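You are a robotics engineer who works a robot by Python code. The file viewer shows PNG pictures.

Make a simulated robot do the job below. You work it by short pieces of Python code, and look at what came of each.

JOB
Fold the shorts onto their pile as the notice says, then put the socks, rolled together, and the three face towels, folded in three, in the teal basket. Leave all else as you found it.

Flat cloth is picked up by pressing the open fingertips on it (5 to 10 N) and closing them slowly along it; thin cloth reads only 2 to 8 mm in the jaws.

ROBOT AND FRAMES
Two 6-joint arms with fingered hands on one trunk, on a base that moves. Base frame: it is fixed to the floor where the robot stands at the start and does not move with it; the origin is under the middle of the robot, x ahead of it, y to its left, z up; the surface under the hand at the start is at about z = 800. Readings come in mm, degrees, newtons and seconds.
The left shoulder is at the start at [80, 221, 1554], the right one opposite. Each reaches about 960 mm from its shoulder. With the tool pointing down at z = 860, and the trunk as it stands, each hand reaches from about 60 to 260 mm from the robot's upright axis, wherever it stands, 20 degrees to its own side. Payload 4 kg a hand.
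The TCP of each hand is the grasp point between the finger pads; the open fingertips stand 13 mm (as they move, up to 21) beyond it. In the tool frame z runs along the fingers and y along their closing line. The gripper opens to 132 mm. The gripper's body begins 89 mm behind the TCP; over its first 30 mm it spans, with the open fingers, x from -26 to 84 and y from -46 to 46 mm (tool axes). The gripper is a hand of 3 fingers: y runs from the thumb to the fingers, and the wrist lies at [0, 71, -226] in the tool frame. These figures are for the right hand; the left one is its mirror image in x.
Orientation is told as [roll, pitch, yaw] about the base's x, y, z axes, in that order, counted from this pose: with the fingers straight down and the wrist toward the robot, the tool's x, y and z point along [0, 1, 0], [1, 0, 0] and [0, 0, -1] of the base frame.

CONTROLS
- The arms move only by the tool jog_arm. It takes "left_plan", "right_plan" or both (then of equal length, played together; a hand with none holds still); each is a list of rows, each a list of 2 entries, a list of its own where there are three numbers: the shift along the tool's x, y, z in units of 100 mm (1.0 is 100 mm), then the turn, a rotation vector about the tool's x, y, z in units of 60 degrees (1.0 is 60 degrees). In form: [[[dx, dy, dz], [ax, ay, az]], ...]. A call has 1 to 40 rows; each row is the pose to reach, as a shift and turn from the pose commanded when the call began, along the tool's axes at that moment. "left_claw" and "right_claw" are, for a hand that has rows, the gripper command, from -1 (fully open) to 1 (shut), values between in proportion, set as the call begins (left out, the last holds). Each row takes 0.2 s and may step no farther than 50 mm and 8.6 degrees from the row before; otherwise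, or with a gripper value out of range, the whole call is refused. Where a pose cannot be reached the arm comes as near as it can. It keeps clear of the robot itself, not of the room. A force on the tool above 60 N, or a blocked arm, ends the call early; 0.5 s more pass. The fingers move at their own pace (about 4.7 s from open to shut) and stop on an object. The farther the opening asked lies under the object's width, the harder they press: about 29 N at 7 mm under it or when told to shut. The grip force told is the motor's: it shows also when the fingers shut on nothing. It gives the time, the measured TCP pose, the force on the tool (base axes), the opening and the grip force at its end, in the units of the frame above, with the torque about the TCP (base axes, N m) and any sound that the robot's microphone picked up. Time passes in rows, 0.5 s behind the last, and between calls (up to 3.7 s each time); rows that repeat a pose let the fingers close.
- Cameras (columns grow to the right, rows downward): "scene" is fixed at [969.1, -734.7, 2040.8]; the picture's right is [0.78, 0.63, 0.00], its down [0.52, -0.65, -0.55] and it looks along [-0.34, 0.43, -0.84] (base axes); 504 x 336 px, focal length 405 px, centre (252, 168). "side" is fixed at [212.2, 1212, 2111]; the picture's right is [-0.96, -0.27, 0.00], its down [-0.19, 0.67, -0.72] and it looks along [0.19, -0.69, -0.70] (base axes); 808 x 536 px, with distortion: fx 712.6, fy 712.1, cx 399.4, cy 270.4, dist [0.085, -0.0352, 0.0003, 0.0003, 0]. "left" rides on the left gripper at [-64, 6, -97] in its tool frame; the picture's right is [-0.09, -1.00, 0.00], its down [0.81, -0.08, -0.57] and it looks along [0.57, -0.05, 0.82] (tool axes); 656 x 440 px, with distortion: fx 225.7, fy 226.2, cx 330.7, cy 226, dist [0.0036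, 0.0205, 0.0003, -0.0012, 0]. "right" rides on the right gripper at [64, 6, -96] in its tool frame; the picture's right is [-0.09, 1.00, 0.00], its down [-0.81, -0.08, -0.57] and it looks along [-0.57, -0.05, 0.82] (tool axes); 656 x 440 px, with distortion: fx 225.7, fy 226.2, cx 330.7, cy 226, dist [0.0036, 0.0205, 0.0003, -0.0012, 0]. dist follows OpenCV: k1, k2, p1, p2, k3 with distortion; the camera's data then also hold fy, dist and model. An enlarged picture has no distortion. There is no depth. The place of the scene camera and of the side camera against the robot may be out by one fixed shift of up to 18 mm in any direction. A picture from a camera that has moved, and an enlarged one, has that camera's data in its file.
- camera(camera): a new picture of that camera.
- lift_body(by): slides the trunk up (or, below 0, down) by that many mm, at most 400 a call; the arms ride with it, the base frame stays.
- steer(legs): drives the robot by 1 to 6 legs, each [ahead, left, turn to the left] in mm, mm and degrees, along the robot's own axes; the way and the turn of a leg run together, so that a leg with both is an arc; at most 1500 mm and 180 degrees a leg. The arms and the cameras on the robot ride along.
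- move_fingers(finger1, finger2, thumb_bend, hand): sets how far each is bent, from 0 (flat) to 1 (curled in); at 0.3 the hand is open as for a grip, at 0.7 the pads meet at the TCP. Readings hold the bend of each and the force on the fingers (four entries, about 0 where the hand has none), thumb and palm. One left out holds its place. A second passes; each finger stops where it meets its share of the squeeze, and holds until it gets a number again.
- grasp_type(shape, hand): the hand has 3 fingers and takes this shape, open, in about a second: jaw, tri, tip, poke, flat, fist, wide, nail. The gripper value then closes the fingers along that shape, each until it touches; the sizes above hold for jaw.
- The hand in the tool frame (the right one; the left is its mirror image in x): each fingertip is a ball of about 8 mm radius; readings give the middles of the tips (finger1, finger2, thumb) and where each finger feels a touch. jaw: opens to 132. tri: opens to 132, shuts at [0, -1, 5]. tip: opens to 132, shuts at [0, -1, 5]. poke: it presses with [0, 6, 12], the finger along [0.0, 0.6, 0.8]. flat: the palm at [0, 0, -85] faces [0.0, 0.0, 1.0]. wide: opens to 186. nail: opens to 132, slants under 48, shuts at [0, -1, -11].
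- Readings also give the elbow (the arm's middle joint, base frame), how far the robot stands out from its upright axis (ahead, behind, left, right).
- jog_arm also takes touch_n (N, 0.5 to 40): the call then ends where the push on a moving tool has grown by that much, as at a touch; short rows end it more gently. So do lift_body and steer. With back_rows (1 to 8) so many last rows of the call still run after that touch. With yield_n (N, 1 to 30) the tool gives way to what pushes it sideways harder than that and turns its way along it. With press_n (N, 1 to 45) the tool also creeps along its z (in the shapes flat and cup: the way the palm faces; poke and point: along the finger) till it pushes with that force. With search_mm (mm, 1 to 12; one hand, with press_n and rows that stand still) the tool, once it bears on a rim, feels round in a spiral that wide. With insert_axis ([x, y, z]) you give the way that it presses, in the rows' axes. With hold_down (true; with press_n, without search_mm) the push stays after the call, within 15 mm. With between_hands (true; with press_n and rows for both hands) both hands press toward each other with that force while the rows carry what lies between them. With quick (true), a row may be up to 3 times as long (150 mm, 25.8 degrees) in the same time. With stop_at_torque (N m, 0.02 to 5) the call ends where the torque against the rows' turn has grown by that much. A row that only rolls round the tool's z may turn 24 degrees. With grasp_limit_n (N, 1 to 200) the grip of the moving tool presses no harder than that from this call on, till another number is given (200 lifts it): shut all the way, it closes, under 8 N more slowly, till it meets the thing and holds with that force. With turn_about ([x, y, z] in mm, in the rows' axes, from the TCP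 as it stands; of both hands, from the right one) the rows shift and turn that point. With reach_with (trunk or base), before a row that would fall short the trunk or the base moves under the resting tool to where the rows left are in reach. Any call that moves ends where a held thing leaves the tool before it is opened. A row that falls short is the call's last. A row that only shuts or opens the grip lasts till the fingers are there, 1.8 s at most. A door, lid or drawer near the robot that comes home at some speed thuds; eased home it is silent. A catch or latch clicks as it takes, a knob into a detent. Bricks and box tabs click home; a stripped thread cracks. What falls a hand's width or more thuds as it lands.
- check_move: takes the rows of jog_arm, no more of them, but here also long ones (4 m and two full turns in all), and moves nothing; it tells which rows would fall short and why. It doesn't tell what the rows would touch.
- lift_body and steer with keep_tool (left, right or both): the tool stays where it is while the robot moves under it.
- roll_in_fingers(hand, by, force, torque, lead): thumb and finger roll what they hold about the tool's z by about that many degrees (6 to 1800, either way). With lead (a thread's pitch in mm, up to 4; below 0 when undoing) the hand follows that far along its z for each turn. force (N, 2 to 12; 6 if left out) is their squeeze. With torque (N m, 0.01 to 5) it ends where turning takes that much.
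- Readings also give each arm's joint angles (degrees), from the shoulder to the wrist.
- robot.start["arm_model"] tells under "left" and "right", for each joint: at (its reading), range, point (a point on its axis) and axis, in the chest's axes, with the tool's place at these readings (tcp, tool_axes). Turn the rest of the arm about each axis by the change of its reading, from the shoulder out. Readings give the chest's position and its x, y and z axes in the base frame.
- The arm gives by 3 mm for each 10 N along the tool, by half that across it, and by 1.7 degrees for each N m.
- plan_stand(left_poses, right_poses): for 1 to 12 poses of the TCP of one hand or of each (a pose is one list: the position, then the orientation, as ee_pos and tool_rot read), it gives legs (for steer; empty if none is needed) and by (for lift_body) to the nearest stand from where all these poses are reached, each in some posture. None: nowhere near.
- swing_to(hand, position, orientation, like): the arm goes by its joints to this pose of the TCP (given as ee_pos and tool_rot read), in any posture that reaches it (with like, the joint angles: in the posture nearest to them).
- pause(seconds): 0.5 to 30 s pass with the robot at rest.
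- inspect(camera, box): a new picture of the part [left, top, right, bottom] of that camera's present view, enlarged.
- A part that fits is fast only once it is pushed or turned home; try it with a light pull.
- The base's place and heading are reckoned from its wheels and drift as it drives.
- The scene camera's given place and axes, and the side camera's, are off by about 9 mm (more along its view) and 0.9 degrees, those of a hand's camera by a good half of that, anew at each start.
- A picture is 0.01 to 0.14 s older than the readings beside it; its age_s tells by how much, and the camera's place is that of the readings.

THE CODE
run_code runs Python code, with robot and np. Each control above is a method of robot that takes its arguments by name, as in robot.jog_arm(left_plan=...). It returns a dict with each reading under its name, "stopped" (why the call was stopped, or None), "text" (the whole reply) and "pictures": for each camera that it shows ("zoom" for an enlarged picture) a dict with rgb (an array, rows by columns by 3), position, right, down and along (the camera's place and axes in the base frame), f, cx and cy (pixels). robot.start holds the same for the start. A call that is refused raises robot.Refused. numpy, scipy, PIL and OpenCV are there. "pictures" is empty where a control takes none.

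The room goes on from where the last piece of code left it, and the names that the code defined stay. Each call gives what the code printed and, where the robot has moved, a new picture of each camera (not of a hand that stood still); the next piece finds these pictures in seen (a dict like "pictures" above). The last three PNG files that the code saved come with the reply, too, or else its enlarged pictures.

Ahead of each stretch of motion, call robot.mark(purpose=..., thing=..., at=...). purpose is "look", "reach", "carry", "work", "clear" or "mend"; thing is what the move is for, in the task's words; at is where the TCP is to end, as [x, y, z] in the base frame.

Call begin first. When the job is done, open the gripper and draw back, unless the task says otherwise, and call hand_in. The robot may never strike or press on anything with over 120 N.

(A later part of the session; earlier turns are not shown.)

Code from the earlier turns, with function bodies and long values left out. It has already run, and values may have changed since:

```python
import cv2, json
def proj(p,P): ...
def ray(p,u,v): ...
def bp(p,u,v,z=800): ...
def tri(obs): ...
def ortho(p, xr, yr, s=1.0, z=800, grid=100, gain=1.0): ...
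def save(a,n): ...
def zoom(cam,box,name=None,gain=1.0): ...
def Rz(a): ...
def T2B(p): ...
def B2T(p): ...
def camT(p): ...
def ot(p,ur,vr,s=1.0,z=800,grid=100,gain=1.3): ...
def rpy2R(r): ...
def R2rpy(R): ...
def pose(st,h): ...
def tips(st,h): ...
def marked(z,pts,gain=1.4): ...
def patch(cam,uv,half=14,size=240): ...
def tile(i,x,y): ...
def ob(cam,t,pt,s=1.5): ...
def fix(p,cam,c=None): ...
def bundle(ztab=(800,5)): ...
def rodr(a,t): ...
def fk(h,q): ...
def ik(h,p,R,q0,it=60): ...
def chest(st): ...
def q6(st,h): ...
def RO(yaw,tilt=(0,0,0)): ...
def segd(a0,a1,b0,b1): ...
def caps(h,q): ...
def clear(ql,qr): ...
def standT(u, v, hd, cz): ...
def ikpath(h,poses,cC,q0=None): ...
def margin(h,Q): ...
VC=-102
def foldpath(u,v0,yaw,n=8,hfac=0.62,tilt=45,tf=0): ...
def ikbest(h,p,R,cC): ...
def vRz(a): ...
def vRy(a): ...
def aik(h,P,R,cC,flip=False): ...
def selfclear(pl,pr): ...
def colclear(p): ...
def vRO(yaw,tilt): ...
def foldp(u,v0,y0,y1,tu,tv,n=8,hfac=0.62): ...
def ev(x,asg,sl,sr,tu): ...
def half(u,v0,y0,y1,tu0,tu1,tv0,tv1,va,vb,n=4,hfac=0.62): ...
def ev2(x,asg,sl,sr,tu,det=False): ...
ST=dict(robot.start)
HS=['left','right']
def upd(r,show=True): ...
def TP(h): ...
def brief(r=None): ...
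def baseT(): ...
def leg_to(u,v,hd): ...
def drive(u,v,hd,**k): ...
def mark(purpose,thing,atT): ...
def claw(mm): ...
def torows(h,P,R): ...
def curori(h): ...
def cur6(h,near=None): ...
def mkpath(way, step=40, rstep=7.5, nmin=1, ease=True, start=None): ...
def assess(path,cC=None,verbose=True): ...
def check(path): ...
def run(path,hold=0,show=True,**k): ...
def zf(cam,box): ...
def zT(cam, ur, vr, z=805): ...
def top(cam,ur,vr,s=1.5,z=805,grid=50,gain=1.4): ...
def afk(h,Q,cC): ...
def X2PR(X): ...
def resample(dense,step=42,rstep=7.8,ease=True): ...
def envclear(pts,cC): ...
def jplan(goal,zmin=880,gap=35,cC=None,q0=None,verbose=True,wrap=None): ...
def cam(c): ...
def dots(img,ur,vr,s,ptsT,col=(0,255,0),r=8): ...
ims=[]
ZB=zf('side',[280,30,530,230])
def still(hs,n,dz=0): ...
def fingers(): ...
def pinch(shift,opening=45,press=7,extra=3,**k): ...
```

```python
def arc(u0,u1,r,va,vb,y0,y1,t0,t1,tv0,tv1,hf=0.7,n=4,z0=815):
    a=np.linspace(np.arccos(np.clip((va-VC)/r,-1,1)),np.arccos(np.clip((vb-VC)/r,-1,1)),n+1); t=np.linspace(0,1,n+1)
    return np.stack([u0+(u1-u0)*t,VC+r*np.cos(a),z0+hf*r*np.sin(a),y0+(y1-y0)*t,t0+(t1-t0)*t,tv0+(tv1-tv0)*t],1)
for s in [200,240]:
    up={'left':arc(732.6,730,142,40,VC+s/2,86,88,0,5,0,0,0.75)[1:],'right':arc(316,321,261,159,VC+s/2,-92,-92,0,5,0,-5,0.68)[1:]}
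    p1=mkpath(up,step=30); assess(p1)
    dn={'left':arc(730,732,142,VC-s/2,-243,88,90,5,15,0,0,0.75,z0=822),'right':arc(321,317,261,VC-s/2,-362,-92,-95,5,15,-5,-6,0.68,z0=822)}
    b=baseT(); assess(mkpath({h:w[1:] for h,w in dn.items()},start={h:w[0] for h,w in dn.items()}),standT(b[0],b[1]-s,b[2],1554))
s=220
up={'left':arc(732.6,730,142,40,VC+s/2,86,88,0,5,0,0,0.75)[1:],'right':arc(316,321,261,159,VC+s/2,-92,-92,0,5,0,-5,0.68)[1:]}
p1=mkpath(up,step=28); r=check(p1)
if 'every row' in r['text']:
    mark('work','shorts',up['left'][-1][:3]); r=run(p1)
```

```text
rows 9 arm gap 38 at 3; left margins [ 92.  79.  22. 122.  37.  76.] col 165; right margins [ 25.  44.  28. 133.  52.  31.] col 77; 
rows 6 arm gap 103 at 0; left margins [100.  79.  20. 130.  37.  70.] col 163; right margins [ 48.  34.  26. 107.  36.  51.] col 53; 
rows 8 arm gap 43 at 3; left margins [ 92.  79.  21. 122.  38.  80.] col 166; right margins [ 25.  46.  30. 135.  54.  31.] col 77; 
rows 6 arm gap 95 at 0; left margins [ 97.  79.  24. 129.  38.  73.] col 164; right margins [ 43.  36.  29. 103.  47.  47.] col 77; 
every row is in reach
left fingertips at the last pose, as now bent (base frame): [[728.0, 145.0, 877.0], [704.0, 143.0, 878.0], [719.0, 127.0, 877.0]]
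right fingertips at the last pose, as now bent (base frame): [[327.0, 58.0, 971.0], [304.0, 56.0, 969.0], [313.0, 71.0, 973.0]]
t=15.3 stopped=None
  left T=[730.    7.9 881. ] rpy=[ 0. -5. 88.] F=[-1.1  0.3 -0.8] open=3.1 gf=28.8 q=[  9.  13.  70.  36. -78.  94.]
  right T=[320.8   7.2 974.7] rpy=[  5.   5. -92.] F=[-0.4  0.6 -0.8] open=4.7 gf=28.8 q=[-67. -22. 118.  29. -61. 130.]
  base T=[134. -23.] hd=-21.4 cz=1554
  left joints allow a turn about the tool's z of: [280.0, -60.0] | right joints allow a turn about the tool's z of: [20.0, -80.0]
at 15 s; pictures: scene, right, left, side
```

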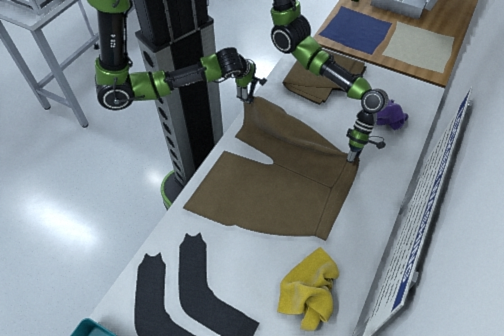

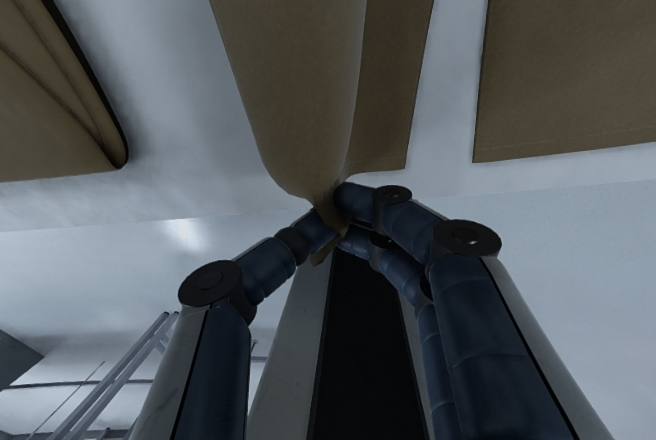

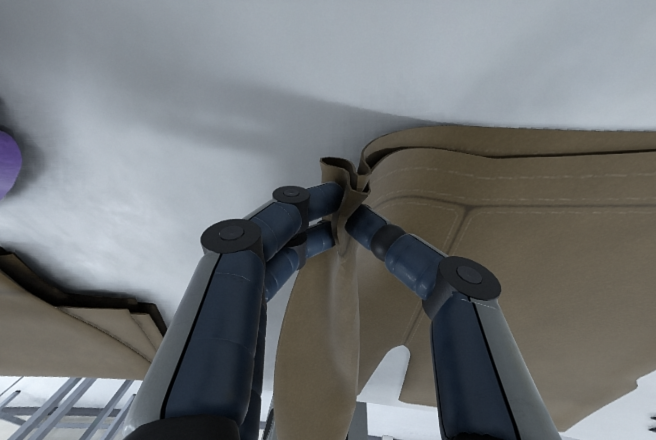

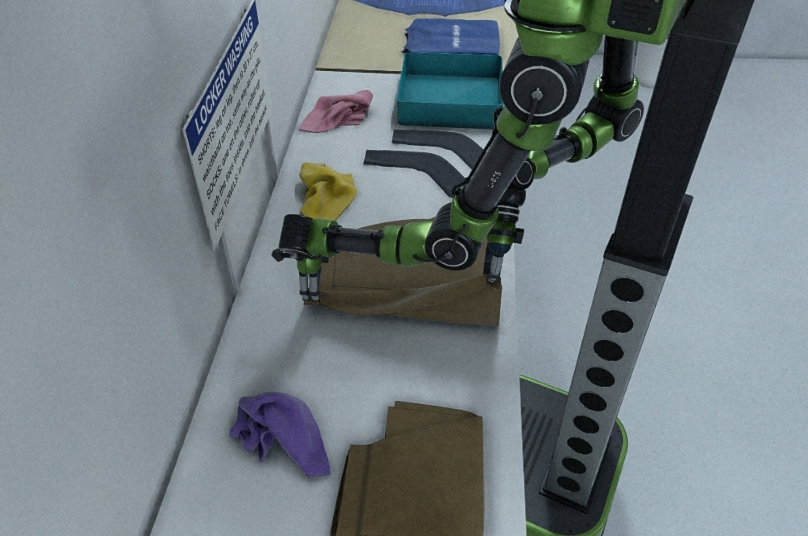

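```python
b=baseT(); mark('work','shorts',[730,-212,881])
r=drive(b[0],b[1]-218,b[2])
save(np.hstack([top(c,(240,820),(-460,0),1.5) for c in ['scene','side']]),'o1.png')
```

```text
t=18.0 stopped=None
  left T=[ 730.9 -212.8  881.6] rpy=[ 0. -5. 88.] F=[-1.2  0.7  0. ] open=3.1 gf=28.8 q=[  9.  13.  70.  35. -78.  94.]
  right T=[ 321.6 -213.8  975.1] rpy=[  5.   5. -92.] F=[ 0.   0.1 -0.5] open=4.7 gf=28.8 q=[-67. -22. 118.  29. -61. 130.]
  base T=[ 139. -242.] hd=-21.1 cz=1554
at 18 s; pictures: scene, right, left, side, o1.png
```

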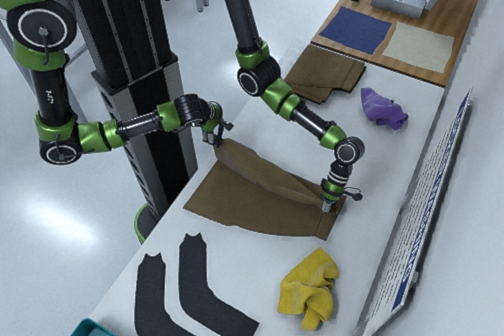

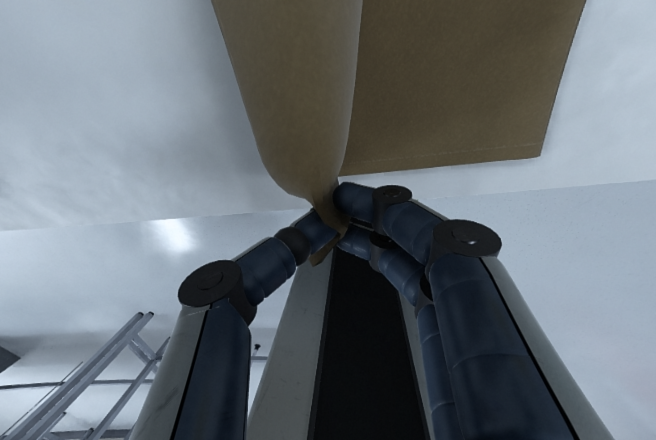

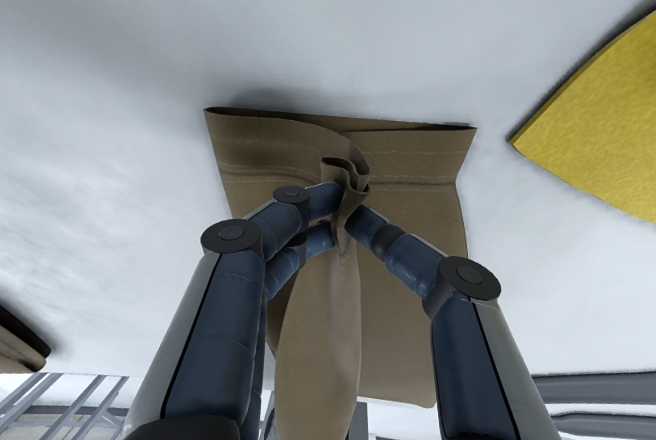

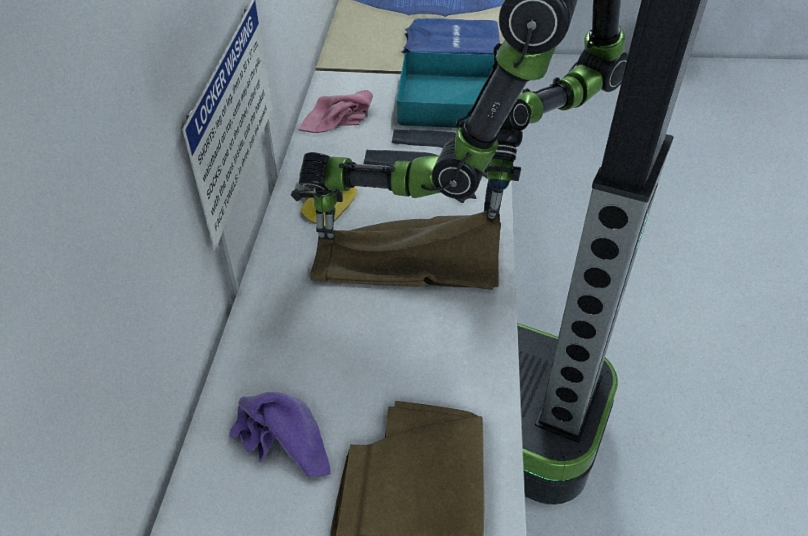

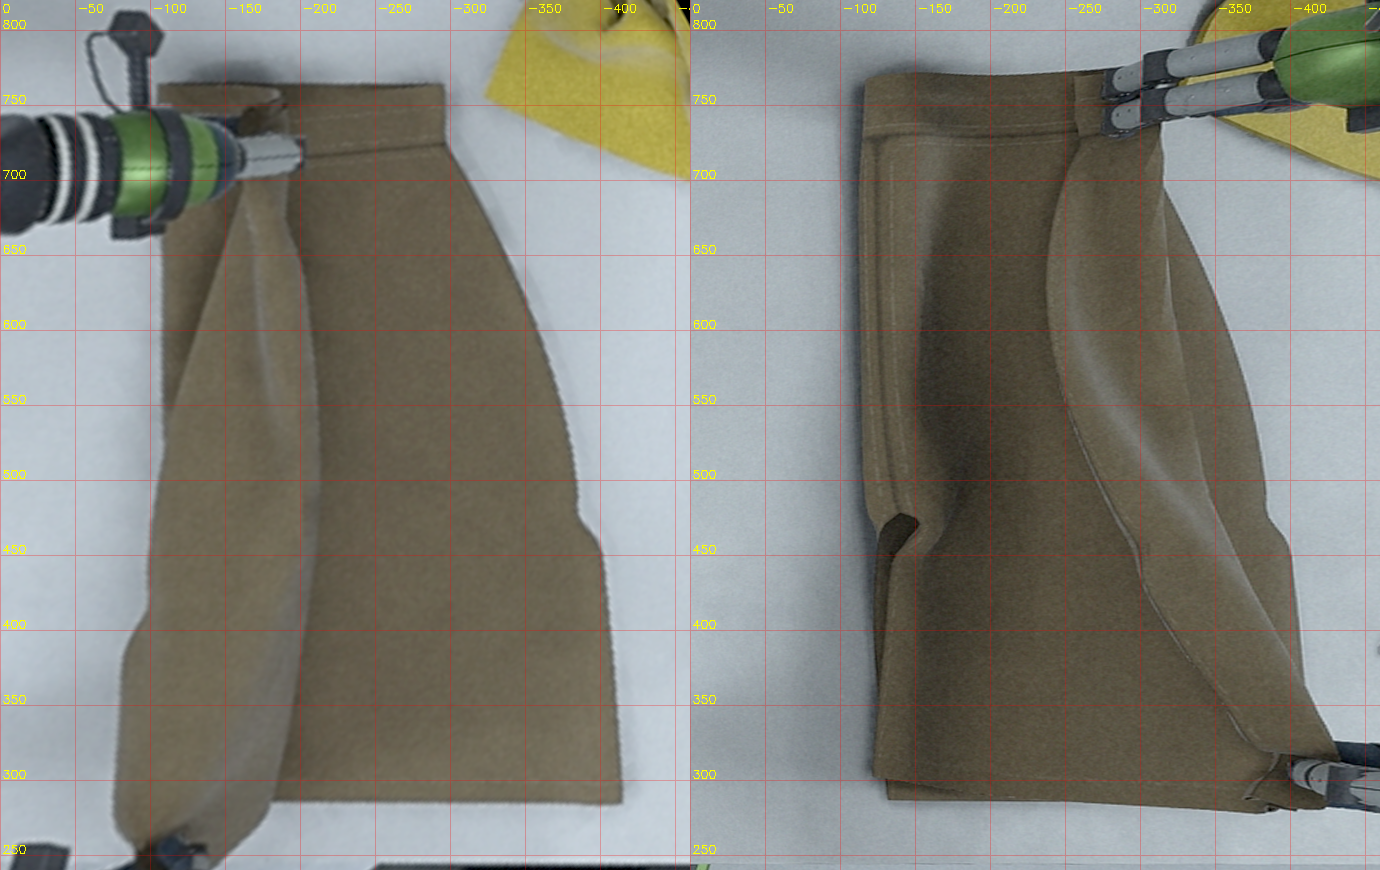

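```python
dn={'left':[[731,-226,862,89,6,0],[731,-236,831,90,6,0]],'right':[[319,-305,922,-92,6,-3],[316,-354,831,-92,6,0]]}
p1=mkpath(dn,step=26); assess(p1); r=check(p1)
if 'every row' in r['text']:
    mark('work','shorts',dn['left'][-1][:3]); r=run(p1)
    save(np.hstack([top(c,(240,820),(-460,0),1.5) for c in ['scene','side']]),'o1.png')
```

```text
rows 9 arm gap 97 at 0; left margins [ 99.  80.  23. 128.  38.  78.] col 166; right margins [ 45.  38.  29. 115.  46.  47.] col 83; 
every row is in reach
left fingertips at the last pose, as now bent (base frame): [[771.0, -93.0, 826.0], [748.0, -97.0, 827.0], [763.0, -112.0, 827.0]]
right fingertips at the last pose, as now bent (base frame): [[386.0, -297.0, 826.0], [362.0, -299.0, 826.0], [372.0, -285.0, 831.0]]
t=20.5 stopped=None
  left T=[ 731.4 -234.7  831.4] rpy=[ 0. -6. 90.] F=[-0.8 -0.4  0.3] open=3.1 gf=28.5 q=[  5.  17.  55.  36. -66.  93.]
  right T=[ 316.2 -352.8  831.3] rpy=[ -0.   6. -92.] F=[-0.3  0.1  0.7] open=4.7 gf=28.7 q=[-31. -25.  96.  49. -68.  84.]
  base T=[ 139. -241.] hd=-21.1 cz=1554
  left joints allow a turn about the tool's z of: [60.0, -60.0] | right joints allow a turn about the tool's z of: [50.0, -280.0]
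at 21 s; pictures: scene, right, left, side, o1.png
```

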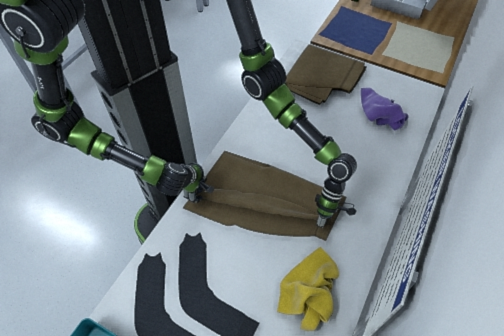

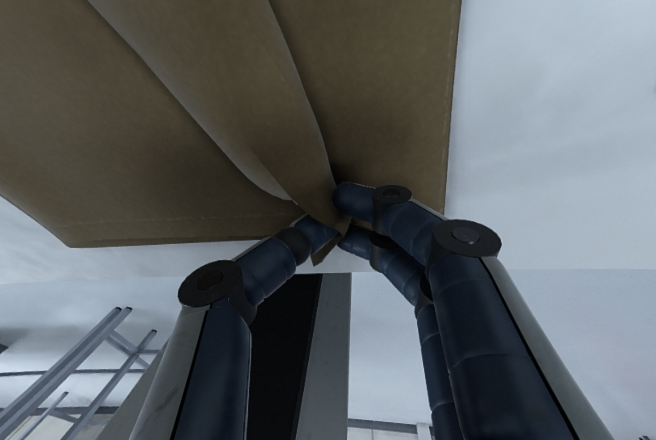

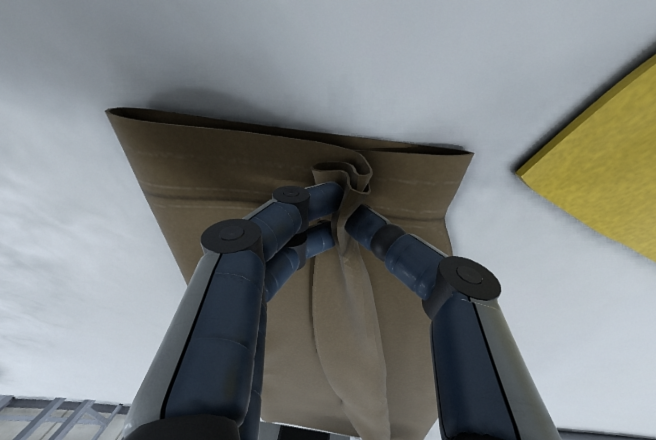

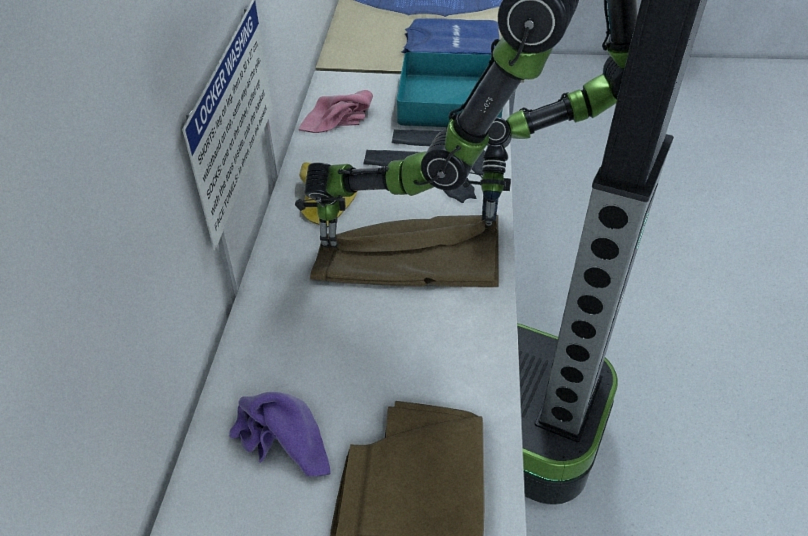

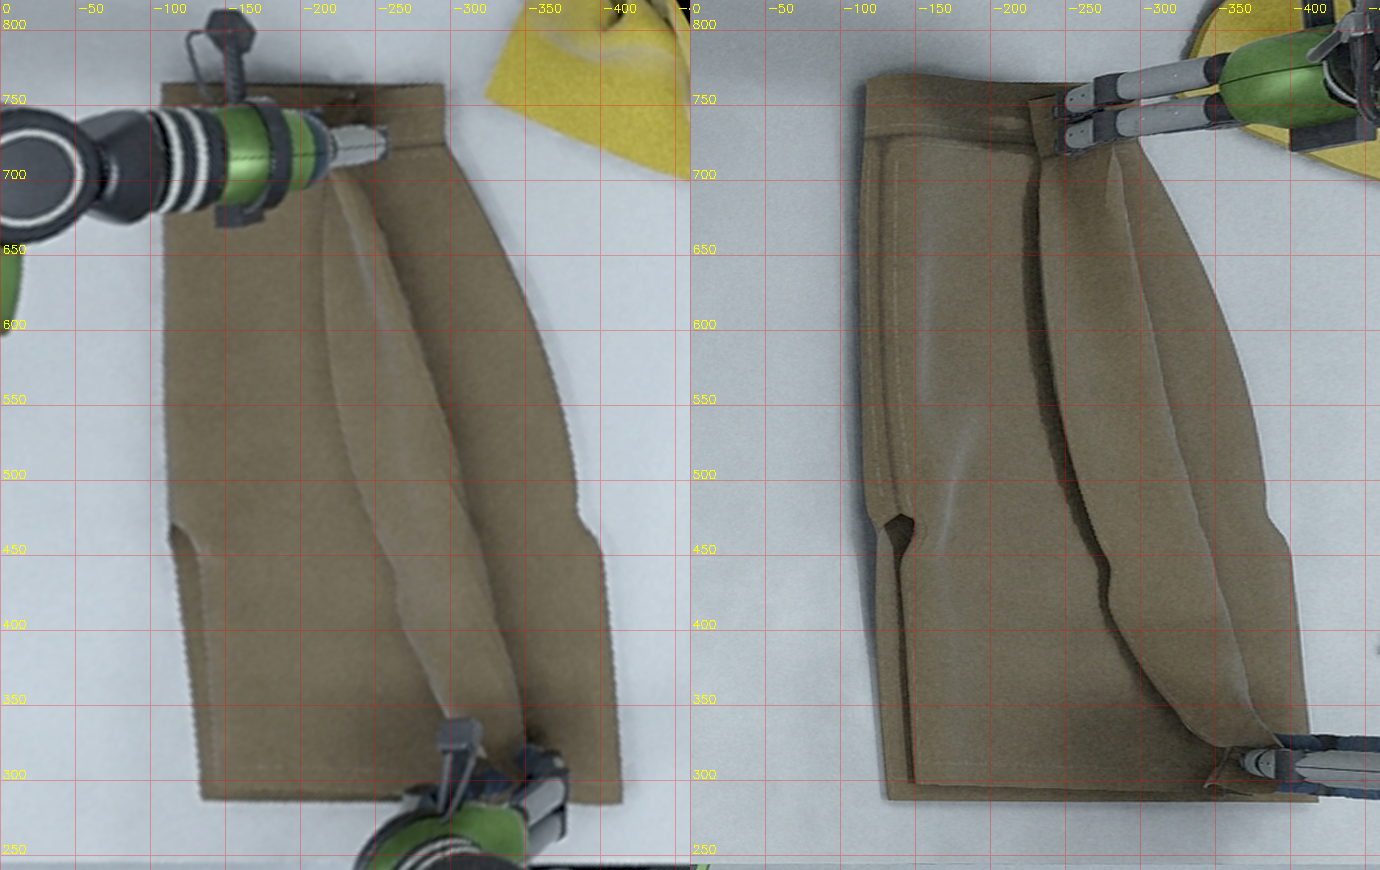

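```python
def catpath(*ps): return {h:(np.concatenate([p[h][0] for p in ps]),np.concatenate([p[h][1] for p in ps])) for h in ps[0]}
def rowsX(d): return {h:X2PR(X) for h,X in d.items()}
def lin(a,b,n): return np.array(a,float)+(np.array(b,float)-np.array(a,float))*(np.arange(1,n+1)/n)[:,None]
l0=cur6('left',90); r0=cur6('right',-90)
L_=np.vstack([lin(l0,[731,-236,828,90,3,0],5),lin([731,-236,828,90,3,0],[731,-300,830,90,0,0],5),lin([731,-300,830,90,0,0],[728,-322,880,90,0,0],3)])
R_=np.vstack([lin(r0,[314,-354,828,-92,3,0],5),lin([314,-354,828,-92,3,0],[316,-420,830,-92,0,0],5),lin([316,-420,830,-92,0,0],[325,-442,880,-92,0,0],3)])
p1=rowsX({'left':L_,'right':R_}); assess(p1); r=check(p1)
if 'every row' in r['text']:
    mark('clear','shorts',L_[-1][:3]); r=run(p1,left_claw=claw(50),right_claw=claw(50))
    save(np.hstack([top(c,(240,820),(-460,0),1.5) for c in ['scene','side']]),'o1.png')
```

```text
rows 13 arm gap 266 at 4; left margins [100.  83.  16. 120.  49.  71.] col 175; right margins [ 74.  40.  40. 115.  27.  86.] col 52; 
every row is in reach
left fingertips at the last pose, as now bent (base frame): [[783.0, -180.0, 875.0], [760.0, -184.0, 875.0], [775.0, -199.0, 877.0]]
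right fingertips at the last pose, as now bent (base frame): [[411.0, -384.0, 875.0], [387.0, -386.0, 875.0], [397.0, -372.0, 878.0]]
t=24.2 stopped=None
  left T=[ 727.4 -321.8  879.6] rpy=[-0.  0. 90.] F=[ 0.1  0.3 -0.6] open=49.9 gf=0.1 q=[ -2.  17.  63.  40. -67. 101.]
  right T=[ 325.2 -441.8  879.5] rpy=[ -0.   0. -92.] F=[-0.4 -0.2  0. ] open=51.2 gf=0.1 q=[-10. -27. 107.  40. -88.  77.]
  base T=[ 139. -241.] hd=-21.1 cz=1554
  left joints allow a turn about the tool's z of: [80.0, -50.0] | right joints allow a turn about the tool's z of: [70.0, -50.0]
at 24 s; pictures: scene, right, left, side, o1.png
```

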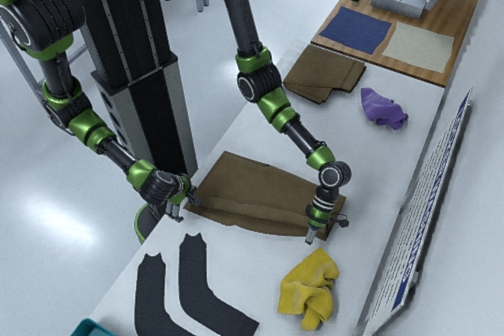

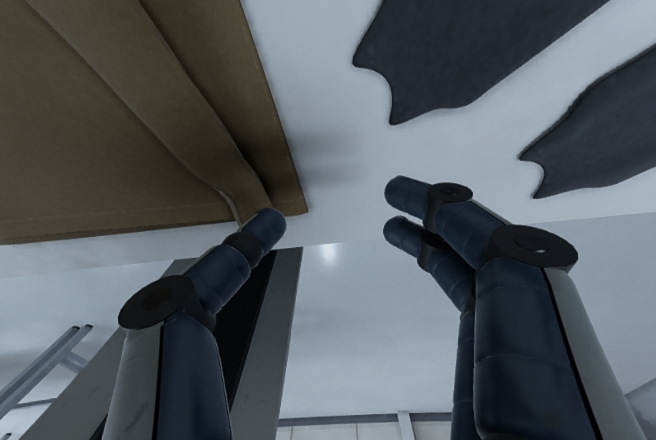

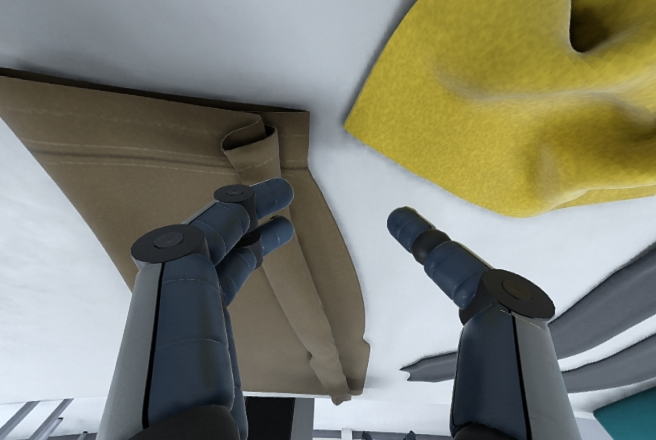

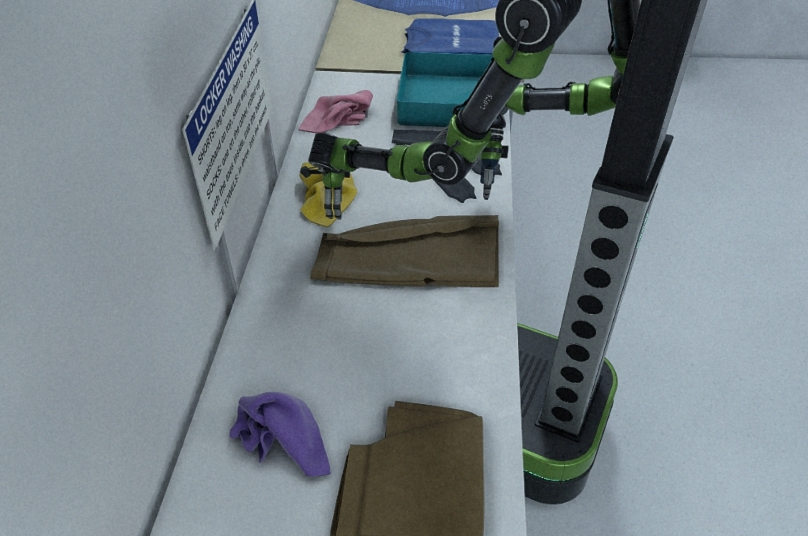

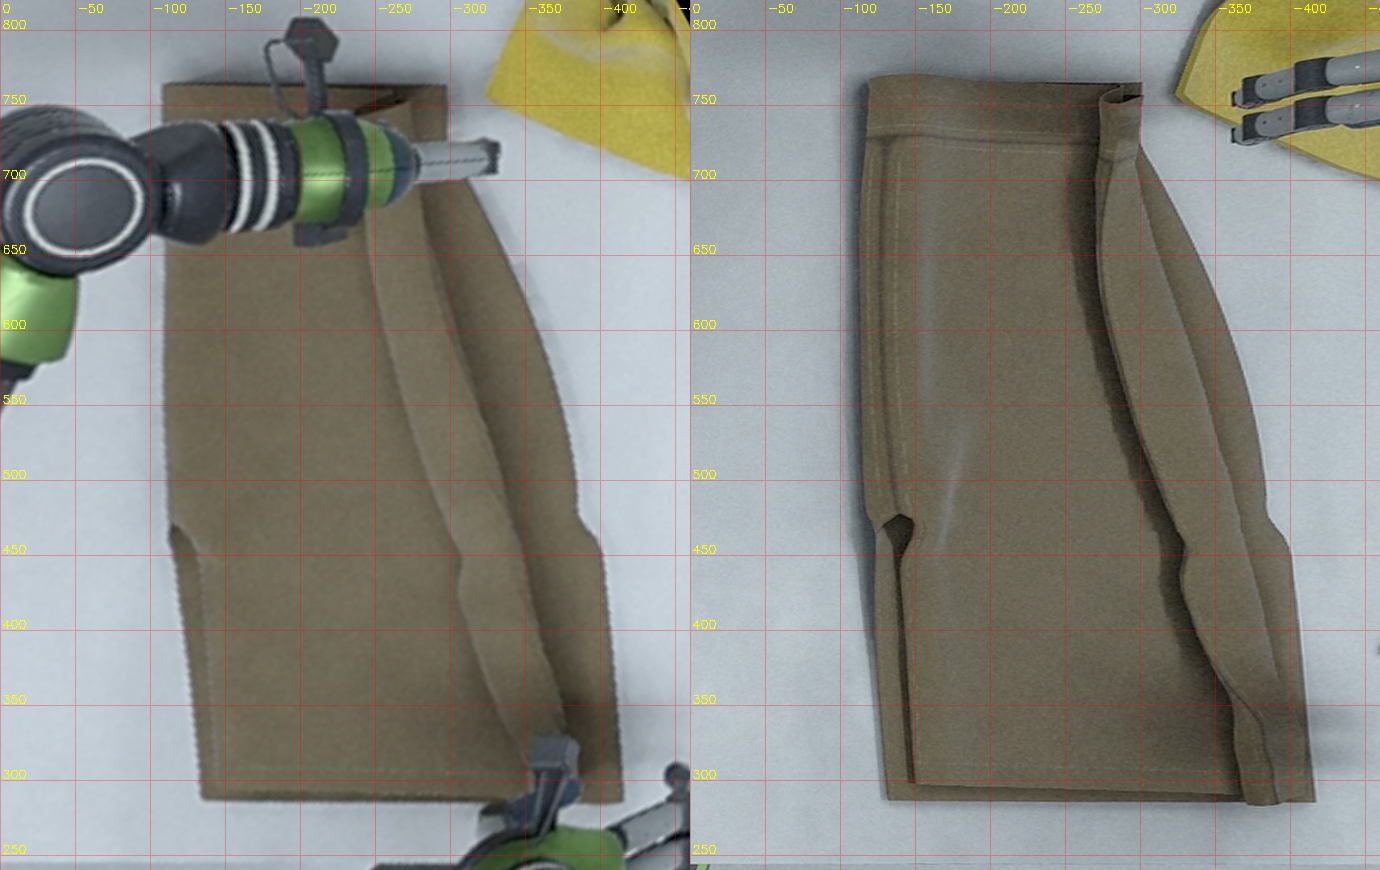

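```python
way={'left':[[680,-272,866,90,0,0],[660,-268,828,90,0,0]],'right':[[385,-345,870,-92,0,0],[402,-334,828,-92,0,0]]}
pa=mkpath(way,step=30)
L_=np.vstack([lin([660,-268,828,90,0,0],[655,-385,827,90,0,0],8),lin([655,-385,827,90,0,0],[640,-390,875,85,0,0],2)])
R_=np.vstack([lin([402,-334,828,-92,0,0],[402,-462,827,-92,0,0],8),lin([402,-462,827,-92,0,0],[405,-470,875,-88,0,0],2)])
p1=catpath(pa,rowsX({'left':L_,'right':R_})); assess(p1); r=check(p1)
if 'every row' in r['text']:
    mark('mend','shorts',L_[-1][:3]); r=run(p1,left_claw=claw(64),right_claw=claw(64))
    save(np.hstack([top(c,(240,820),(-460,0),1.5) for c in ['scene','side']]),'o1.png')
```

```text
rows 16 arm gap 117 at 15; left margins [ 93.  72.  25. 122.  45.  64.] col 137; right margins [ 72.  41.  42. 122.  21.  76.] col 66; 
every row is in reach
left fingertips at the last pose, as now bent (base frame): [[708.0, -237.0, 870.0], [684.0, -240.0, 870.0], [702.0, -305.0, 871.0]]
right fingertips at the last pose, as now bent (base frame): [[500.0, -421.0, 870.0], [476.0, -426.0, 870.0], [474.0, -358.0, 871.0]]
t=28.1 stopped=None
  left T=[ 640.4 -390.3  875.6] rpy=[ 0.  0. 85.] F=[ 0.1  0.2 -0.2] open=64.0 gf=0.1 q=[-15.  10.  71.  38. -64. 109.]
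  right T=[ 404.6 -469.7  874.8] rpy=[ -0.  -0. -88.] F=[-0.5 -0.   0.3] open=63.7 gf=0.1 q=[ -8. -14.  97.  38. -94.  74.]
  base T=[ 139. -241.] hd=-21.1 cz=1554
  left joints allow a turn about the tool's z of: [300.0, -40.0] | right joints allow a turn about the tool's z of: [80.0, -40.0]
at 28 s; pictures: scene, right, left, side, o1.png
```

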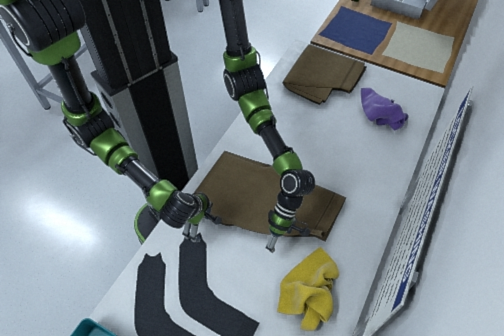

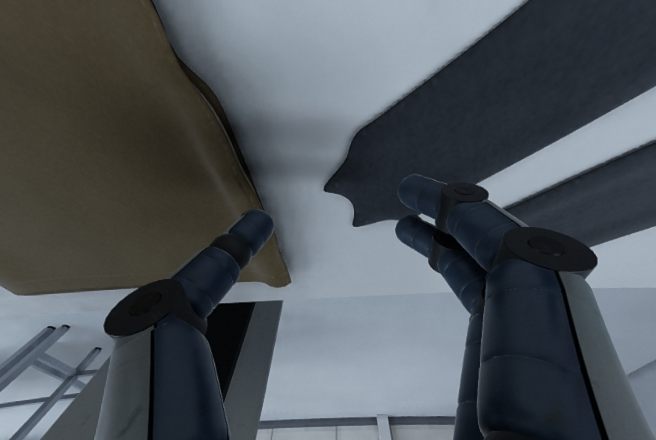

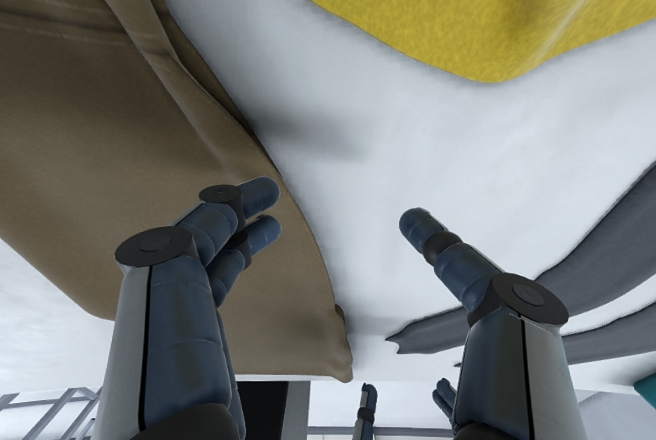

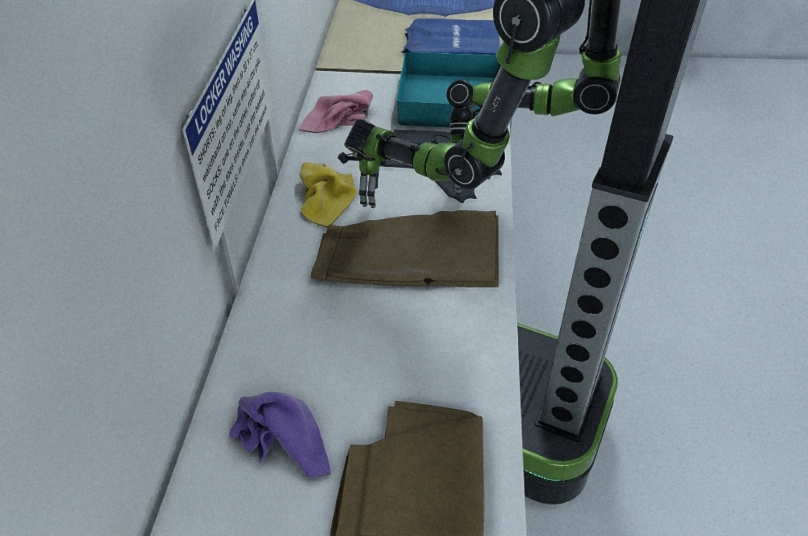

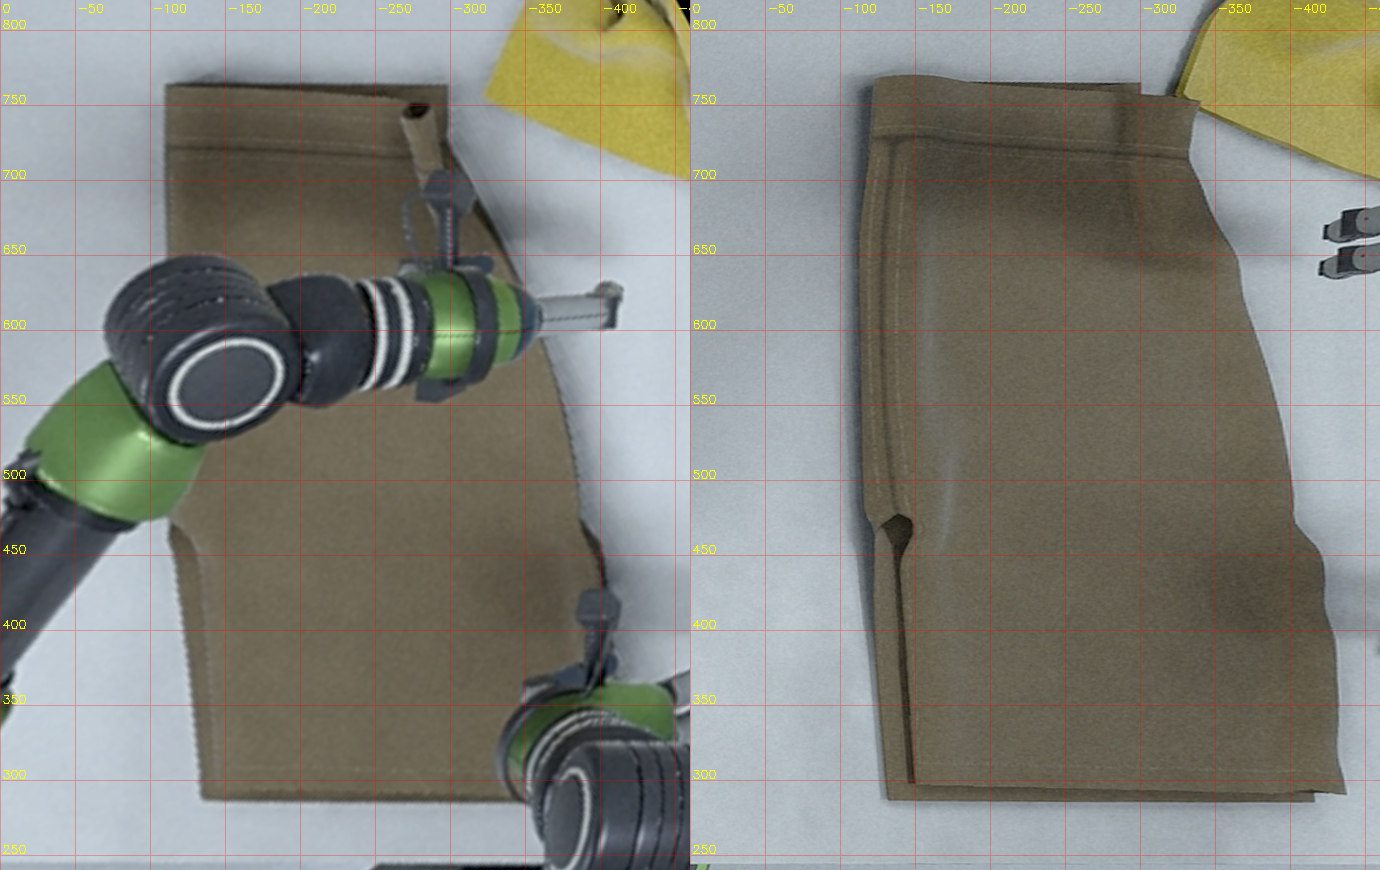

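```python
way={'left':[[700,-290,885,88,0,0],[728,-243,860,90,0,0],[730,-245,829,90,0,0]]}
pa=mkpath(way,step=24)
L_=np.vstack([lin([730,-245,829,90,0,0],[730,-285,825,90,0,0],3),lin([730,-285,825,90,0,0],[730,-303,819.5,90,0,0],3),[[730,-303,819.5,90,0,0]],lin([730,-303,819.5,90,0,0],[715,-290,880,85,0,0],3)])
p1=catpath(pa,rowsX({'left':L_})); assess(p1); r=check(p1)
if 'every row' in r['text']:
    mark('mend','shorts',L_[-1][:3]); r=run(p1,left_claw=claw(12))
    save(np.hstack([top(c,(240,820),(-460,0),1.5) for c in ['scene','side']]),'o1.png')
```

```text
rows 20 arm gap 132 at 0; left margins [ 95.  76.  13. 119.  42.  65.] col 145; 
every row is in reach
left fingertips at the last pose, as now bent (base frame): [[763.0, -119.0, 874.0], [739.0, -121.0, 873.0], [758.0, -200.0, 876.0]]
t=32.7 stopped=None
  left T=[ 714.4 -289.7  879.3] rpy=[-0.  0. 85.] F=[ 0.3  0.2 -0.5] open=12.0 gf=0.0 q=[  1.  13.  68.  40. -73.  95.]
  right T=[ 405.1 -469.5  874.8] rpy=[ -0.  -0. -88.] F=[-0.6 -0.2  0.3] open=63.7 gf=0.0 q=[ -8. -14.  97.  38. -94.  74.]
  base T=[ 139. -241.] hd=-21.1 cz=1554
  left joints allow a turn about the tool's z of: [280.0, -60.0]
at 33 s; pictures: scene, left, side, o1.png
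```

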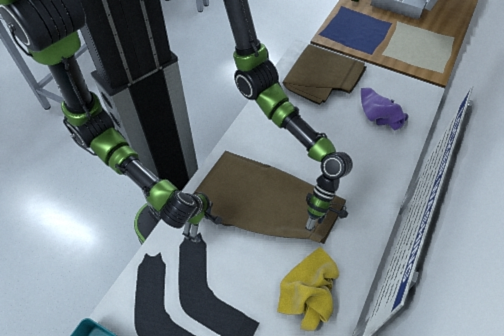

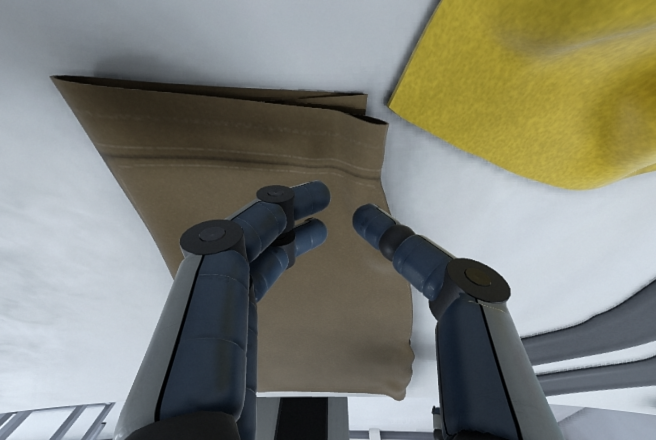

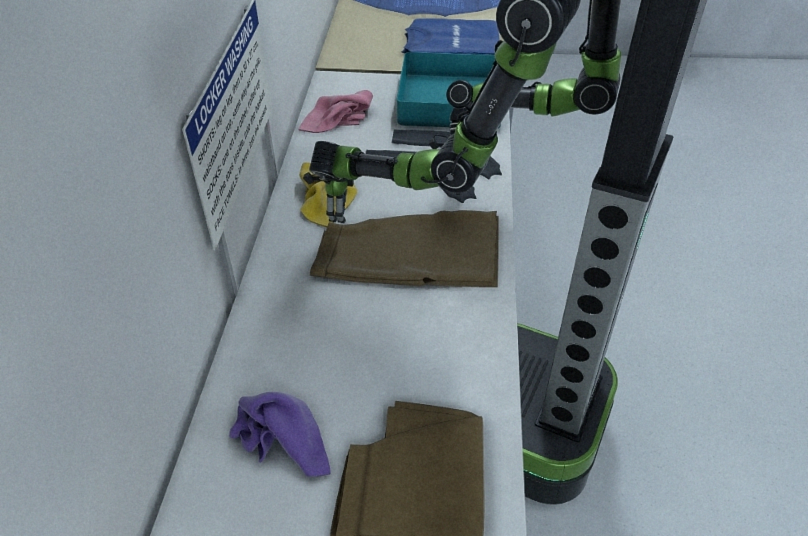

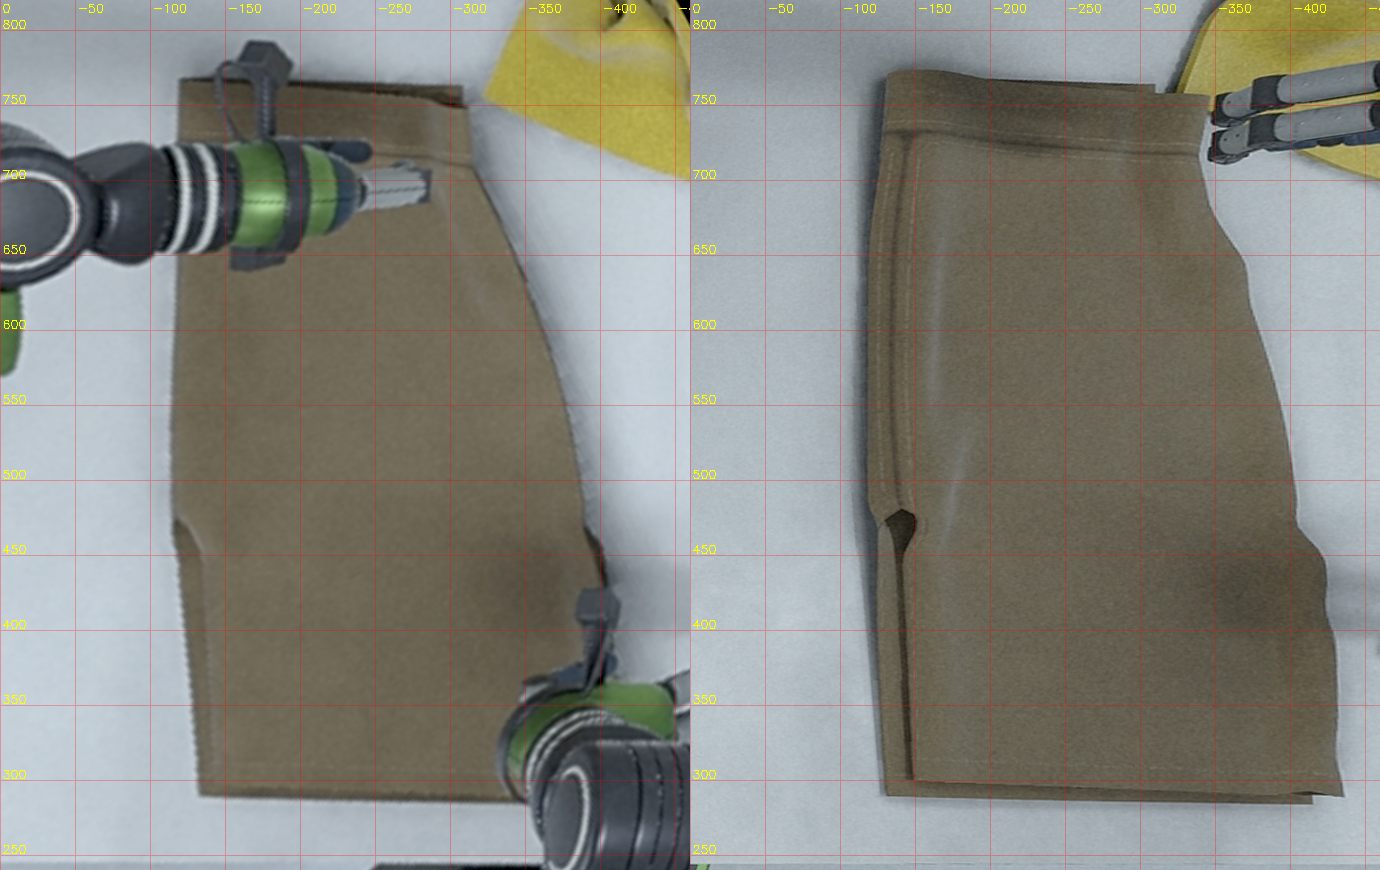

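```python
gl=[489,-150,840,0,0,0]; gr=[485,-362,840,0,0,0]
for h,g in [('left',gl),('right',gr)]:
    for zz in [840,816]:
        gg=list(g); gg[2]=zz; Q,m,_=aik(h,*X2PR(gg),chest(ST)); print(h,Q.round(0),m.min().round(1))
lift={'left':[[495,-150,900,0,0,-8],[520,-150,1000,0,0,-25],[540,-150,1120,0,0,-45]],'right':[[491,-362,900,0,0,-8],[516,-362,1000,0,0,-25],[540,-362,1120,0,0,-45]]}
assess(mkpath(lift,start={'left':np.array(gl,float),'right':np.array(gr,float)}))
lay={'left':[[525,526,995,0,0,-45],[350,526,848,0,0,-45]],'right':[[525,314,995,0,0,-45],[350,314,848,0,0,-45]]}
pl=mkpath(lay,start={'left':np.array([620,526,1100,0,0,-45.]),'right':np.array([620,314,1100,0,0,-45.])})
for s in [(-110,450,-21),(-110,520,-21),(-80,420,0),(-60,200,0)]:
    print(s); assess(pl,standT(*s,1554))
path=jplan({'left':gl,'right':gr},zmin=870); r=check(path)
```

```text
left [[   3.  -12.   89.   13. -115.   19.]] -0.2
left [[   3.  -10.   83.   12. -111.   18.]] 3.8
right [[ -36.   13.   60.   10. -112.   15.]] 2.6
right [[ -36.   16.   52.   10. -107.   14.]] 7.9
rows 8 arm gap 40 at 7; left margins [ 97.  36.   0. 152.  -3. 142.] col 35; right margins [ 66.  62.  21. 154.  -5. 152.] col 98; 
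(-110, 450, -21)
rows 10 arm gap 40 at 3; left margins [ 99.  45.  47. 162.   9. 144.] col 47; right margins [ 70.  67.  25. 163.  24. 156.] col 107; 
(-110, 520, -21)
rows 10 arm gap 40 at 3; left margins [ 87.  51.  51. 161.  10. 130.] col 73; right margins [ 81.  65.  29. 164.  23. 167.] col 107; 
(-80, 420, 0)
rows 10 arm gap 40 at 0; left margins [ 81.  52.  55. 162.  12. 146.] col 79; right margins [ 81.  52.  55. 162.  12. 146.] col 79; 
(-60, 200, 0)
rows 10 arm gap 40 at 0; left margins [ 82.  49.  51. 162.  10. 146.] col 24; right margins [ 50.  73.  41. 160.  18. 114.] col 101; 
rows 17 arm gap 35 at 13; left margins [103.  51.  31. 123.  -0.  79.] col 52; right margins [ 71.  54.  31. 119.   3. 102.] col 69; 
left goal q [   3.  -12.   89.   13. -115.   19.] env 22 [[709.0, -287.0, 878.0], [655.0, -250.0, 880.0], [576.0, -197.0, 900.0], [521.0, -165.0, 876.0], [489.0, -150.0, 840.0]]
right goal q [ -36.   13.   60.   10. -112.   15.] env 22 [[408.0, -467.0, 873.0], [439.0, -437.0, 882.0], [474.0, -403.0, 915.0], [503.0, -376.0, 877.0], [485.0, -362.0, 840.0]]
every row is in reach
left fingertips at the last pose, as now bent (base frame): [[524.0, -70.0, 836.0], [520.0, -46.0, 835.0], [494.0, -63.0, 837.0]]
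right fingertips at the last pose, as now bent (base frame): [[578.0, -253.0, 836.0], [582.0, -276.0, 836.0], [500.0, -279.0, 836.0]]
at 33 s; pictures: scene, side
```

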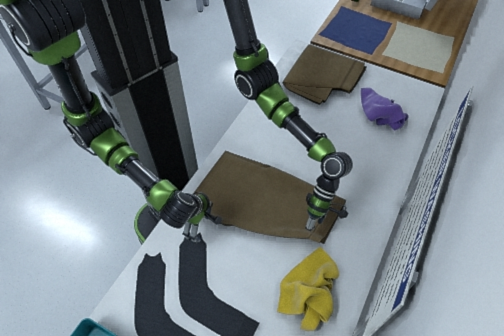

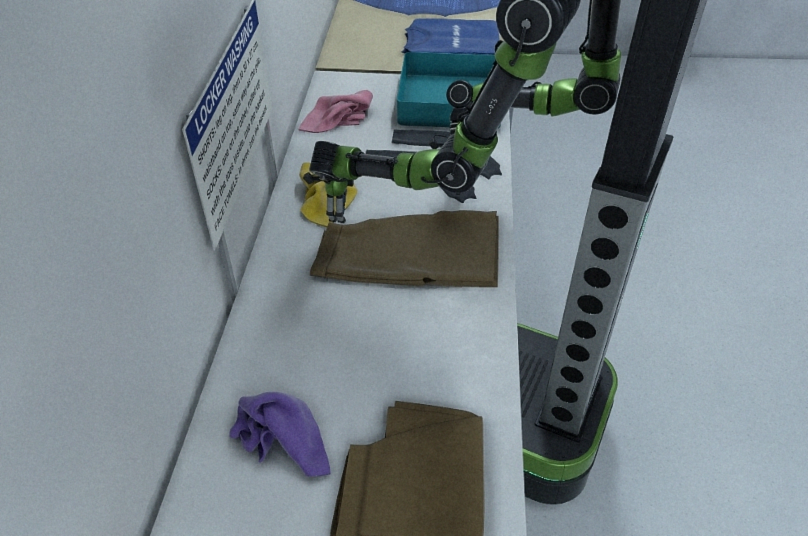

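```python
mark('reach','shorts',[489,-150,818])
path=jplan({'left':[489,-150,836,0,0,0],'right':[485,-362,836,0,0,0]},zmin=870,verbose=False)
r=run(path,left_claw=claw(62),right_claw=claw(62),show=False)
if not r['stopped']:
    r=upd(robot.jog_arm(**still(HS,6,10),press_n=8)); fingers()
```

```text
t=39.2 stopped=None
  left T=[ 490.1 -149.3  818.2] rpy=[ 0. -0. -0.] F=[-0.4  0.2  6.3] open=61.9 gf=0.1 q=[   3.  -11.   84.   12. -112.   18.]
  right T=[ 485.9 -361.3  817.2] rpy=[ 0. -0. -0.] F=[-1.5  0.1  8.3] open=62.1 gf=0.1 q=[ -36.   15.   54.   10. -107.   15.]
  base T=[ 139. -241.] hd=-21.1 cz=1554
  left joints allow a turn about the tool's z of: [190.0, -140.0] | right joints allow a turn about the tool's z of: [150.0, -190.0]
left tips [[529.0, -161.0, 814.0], [529.0, -137.0, 814.0], [450.0, -149.0, 814.0]] ff [0.0, 0.1, 0.0, 0.0, 0.0, 0.0]
right tips [[525.0, -350.0, 812.0], [524.0, -373.0, 812.0], [444.0, -361.0, 812.0]] ff [0.0, 0.0, 0.1, 0.1, 0.0, 0.1]
at 39 s; pictures: scene, right, left, side
```

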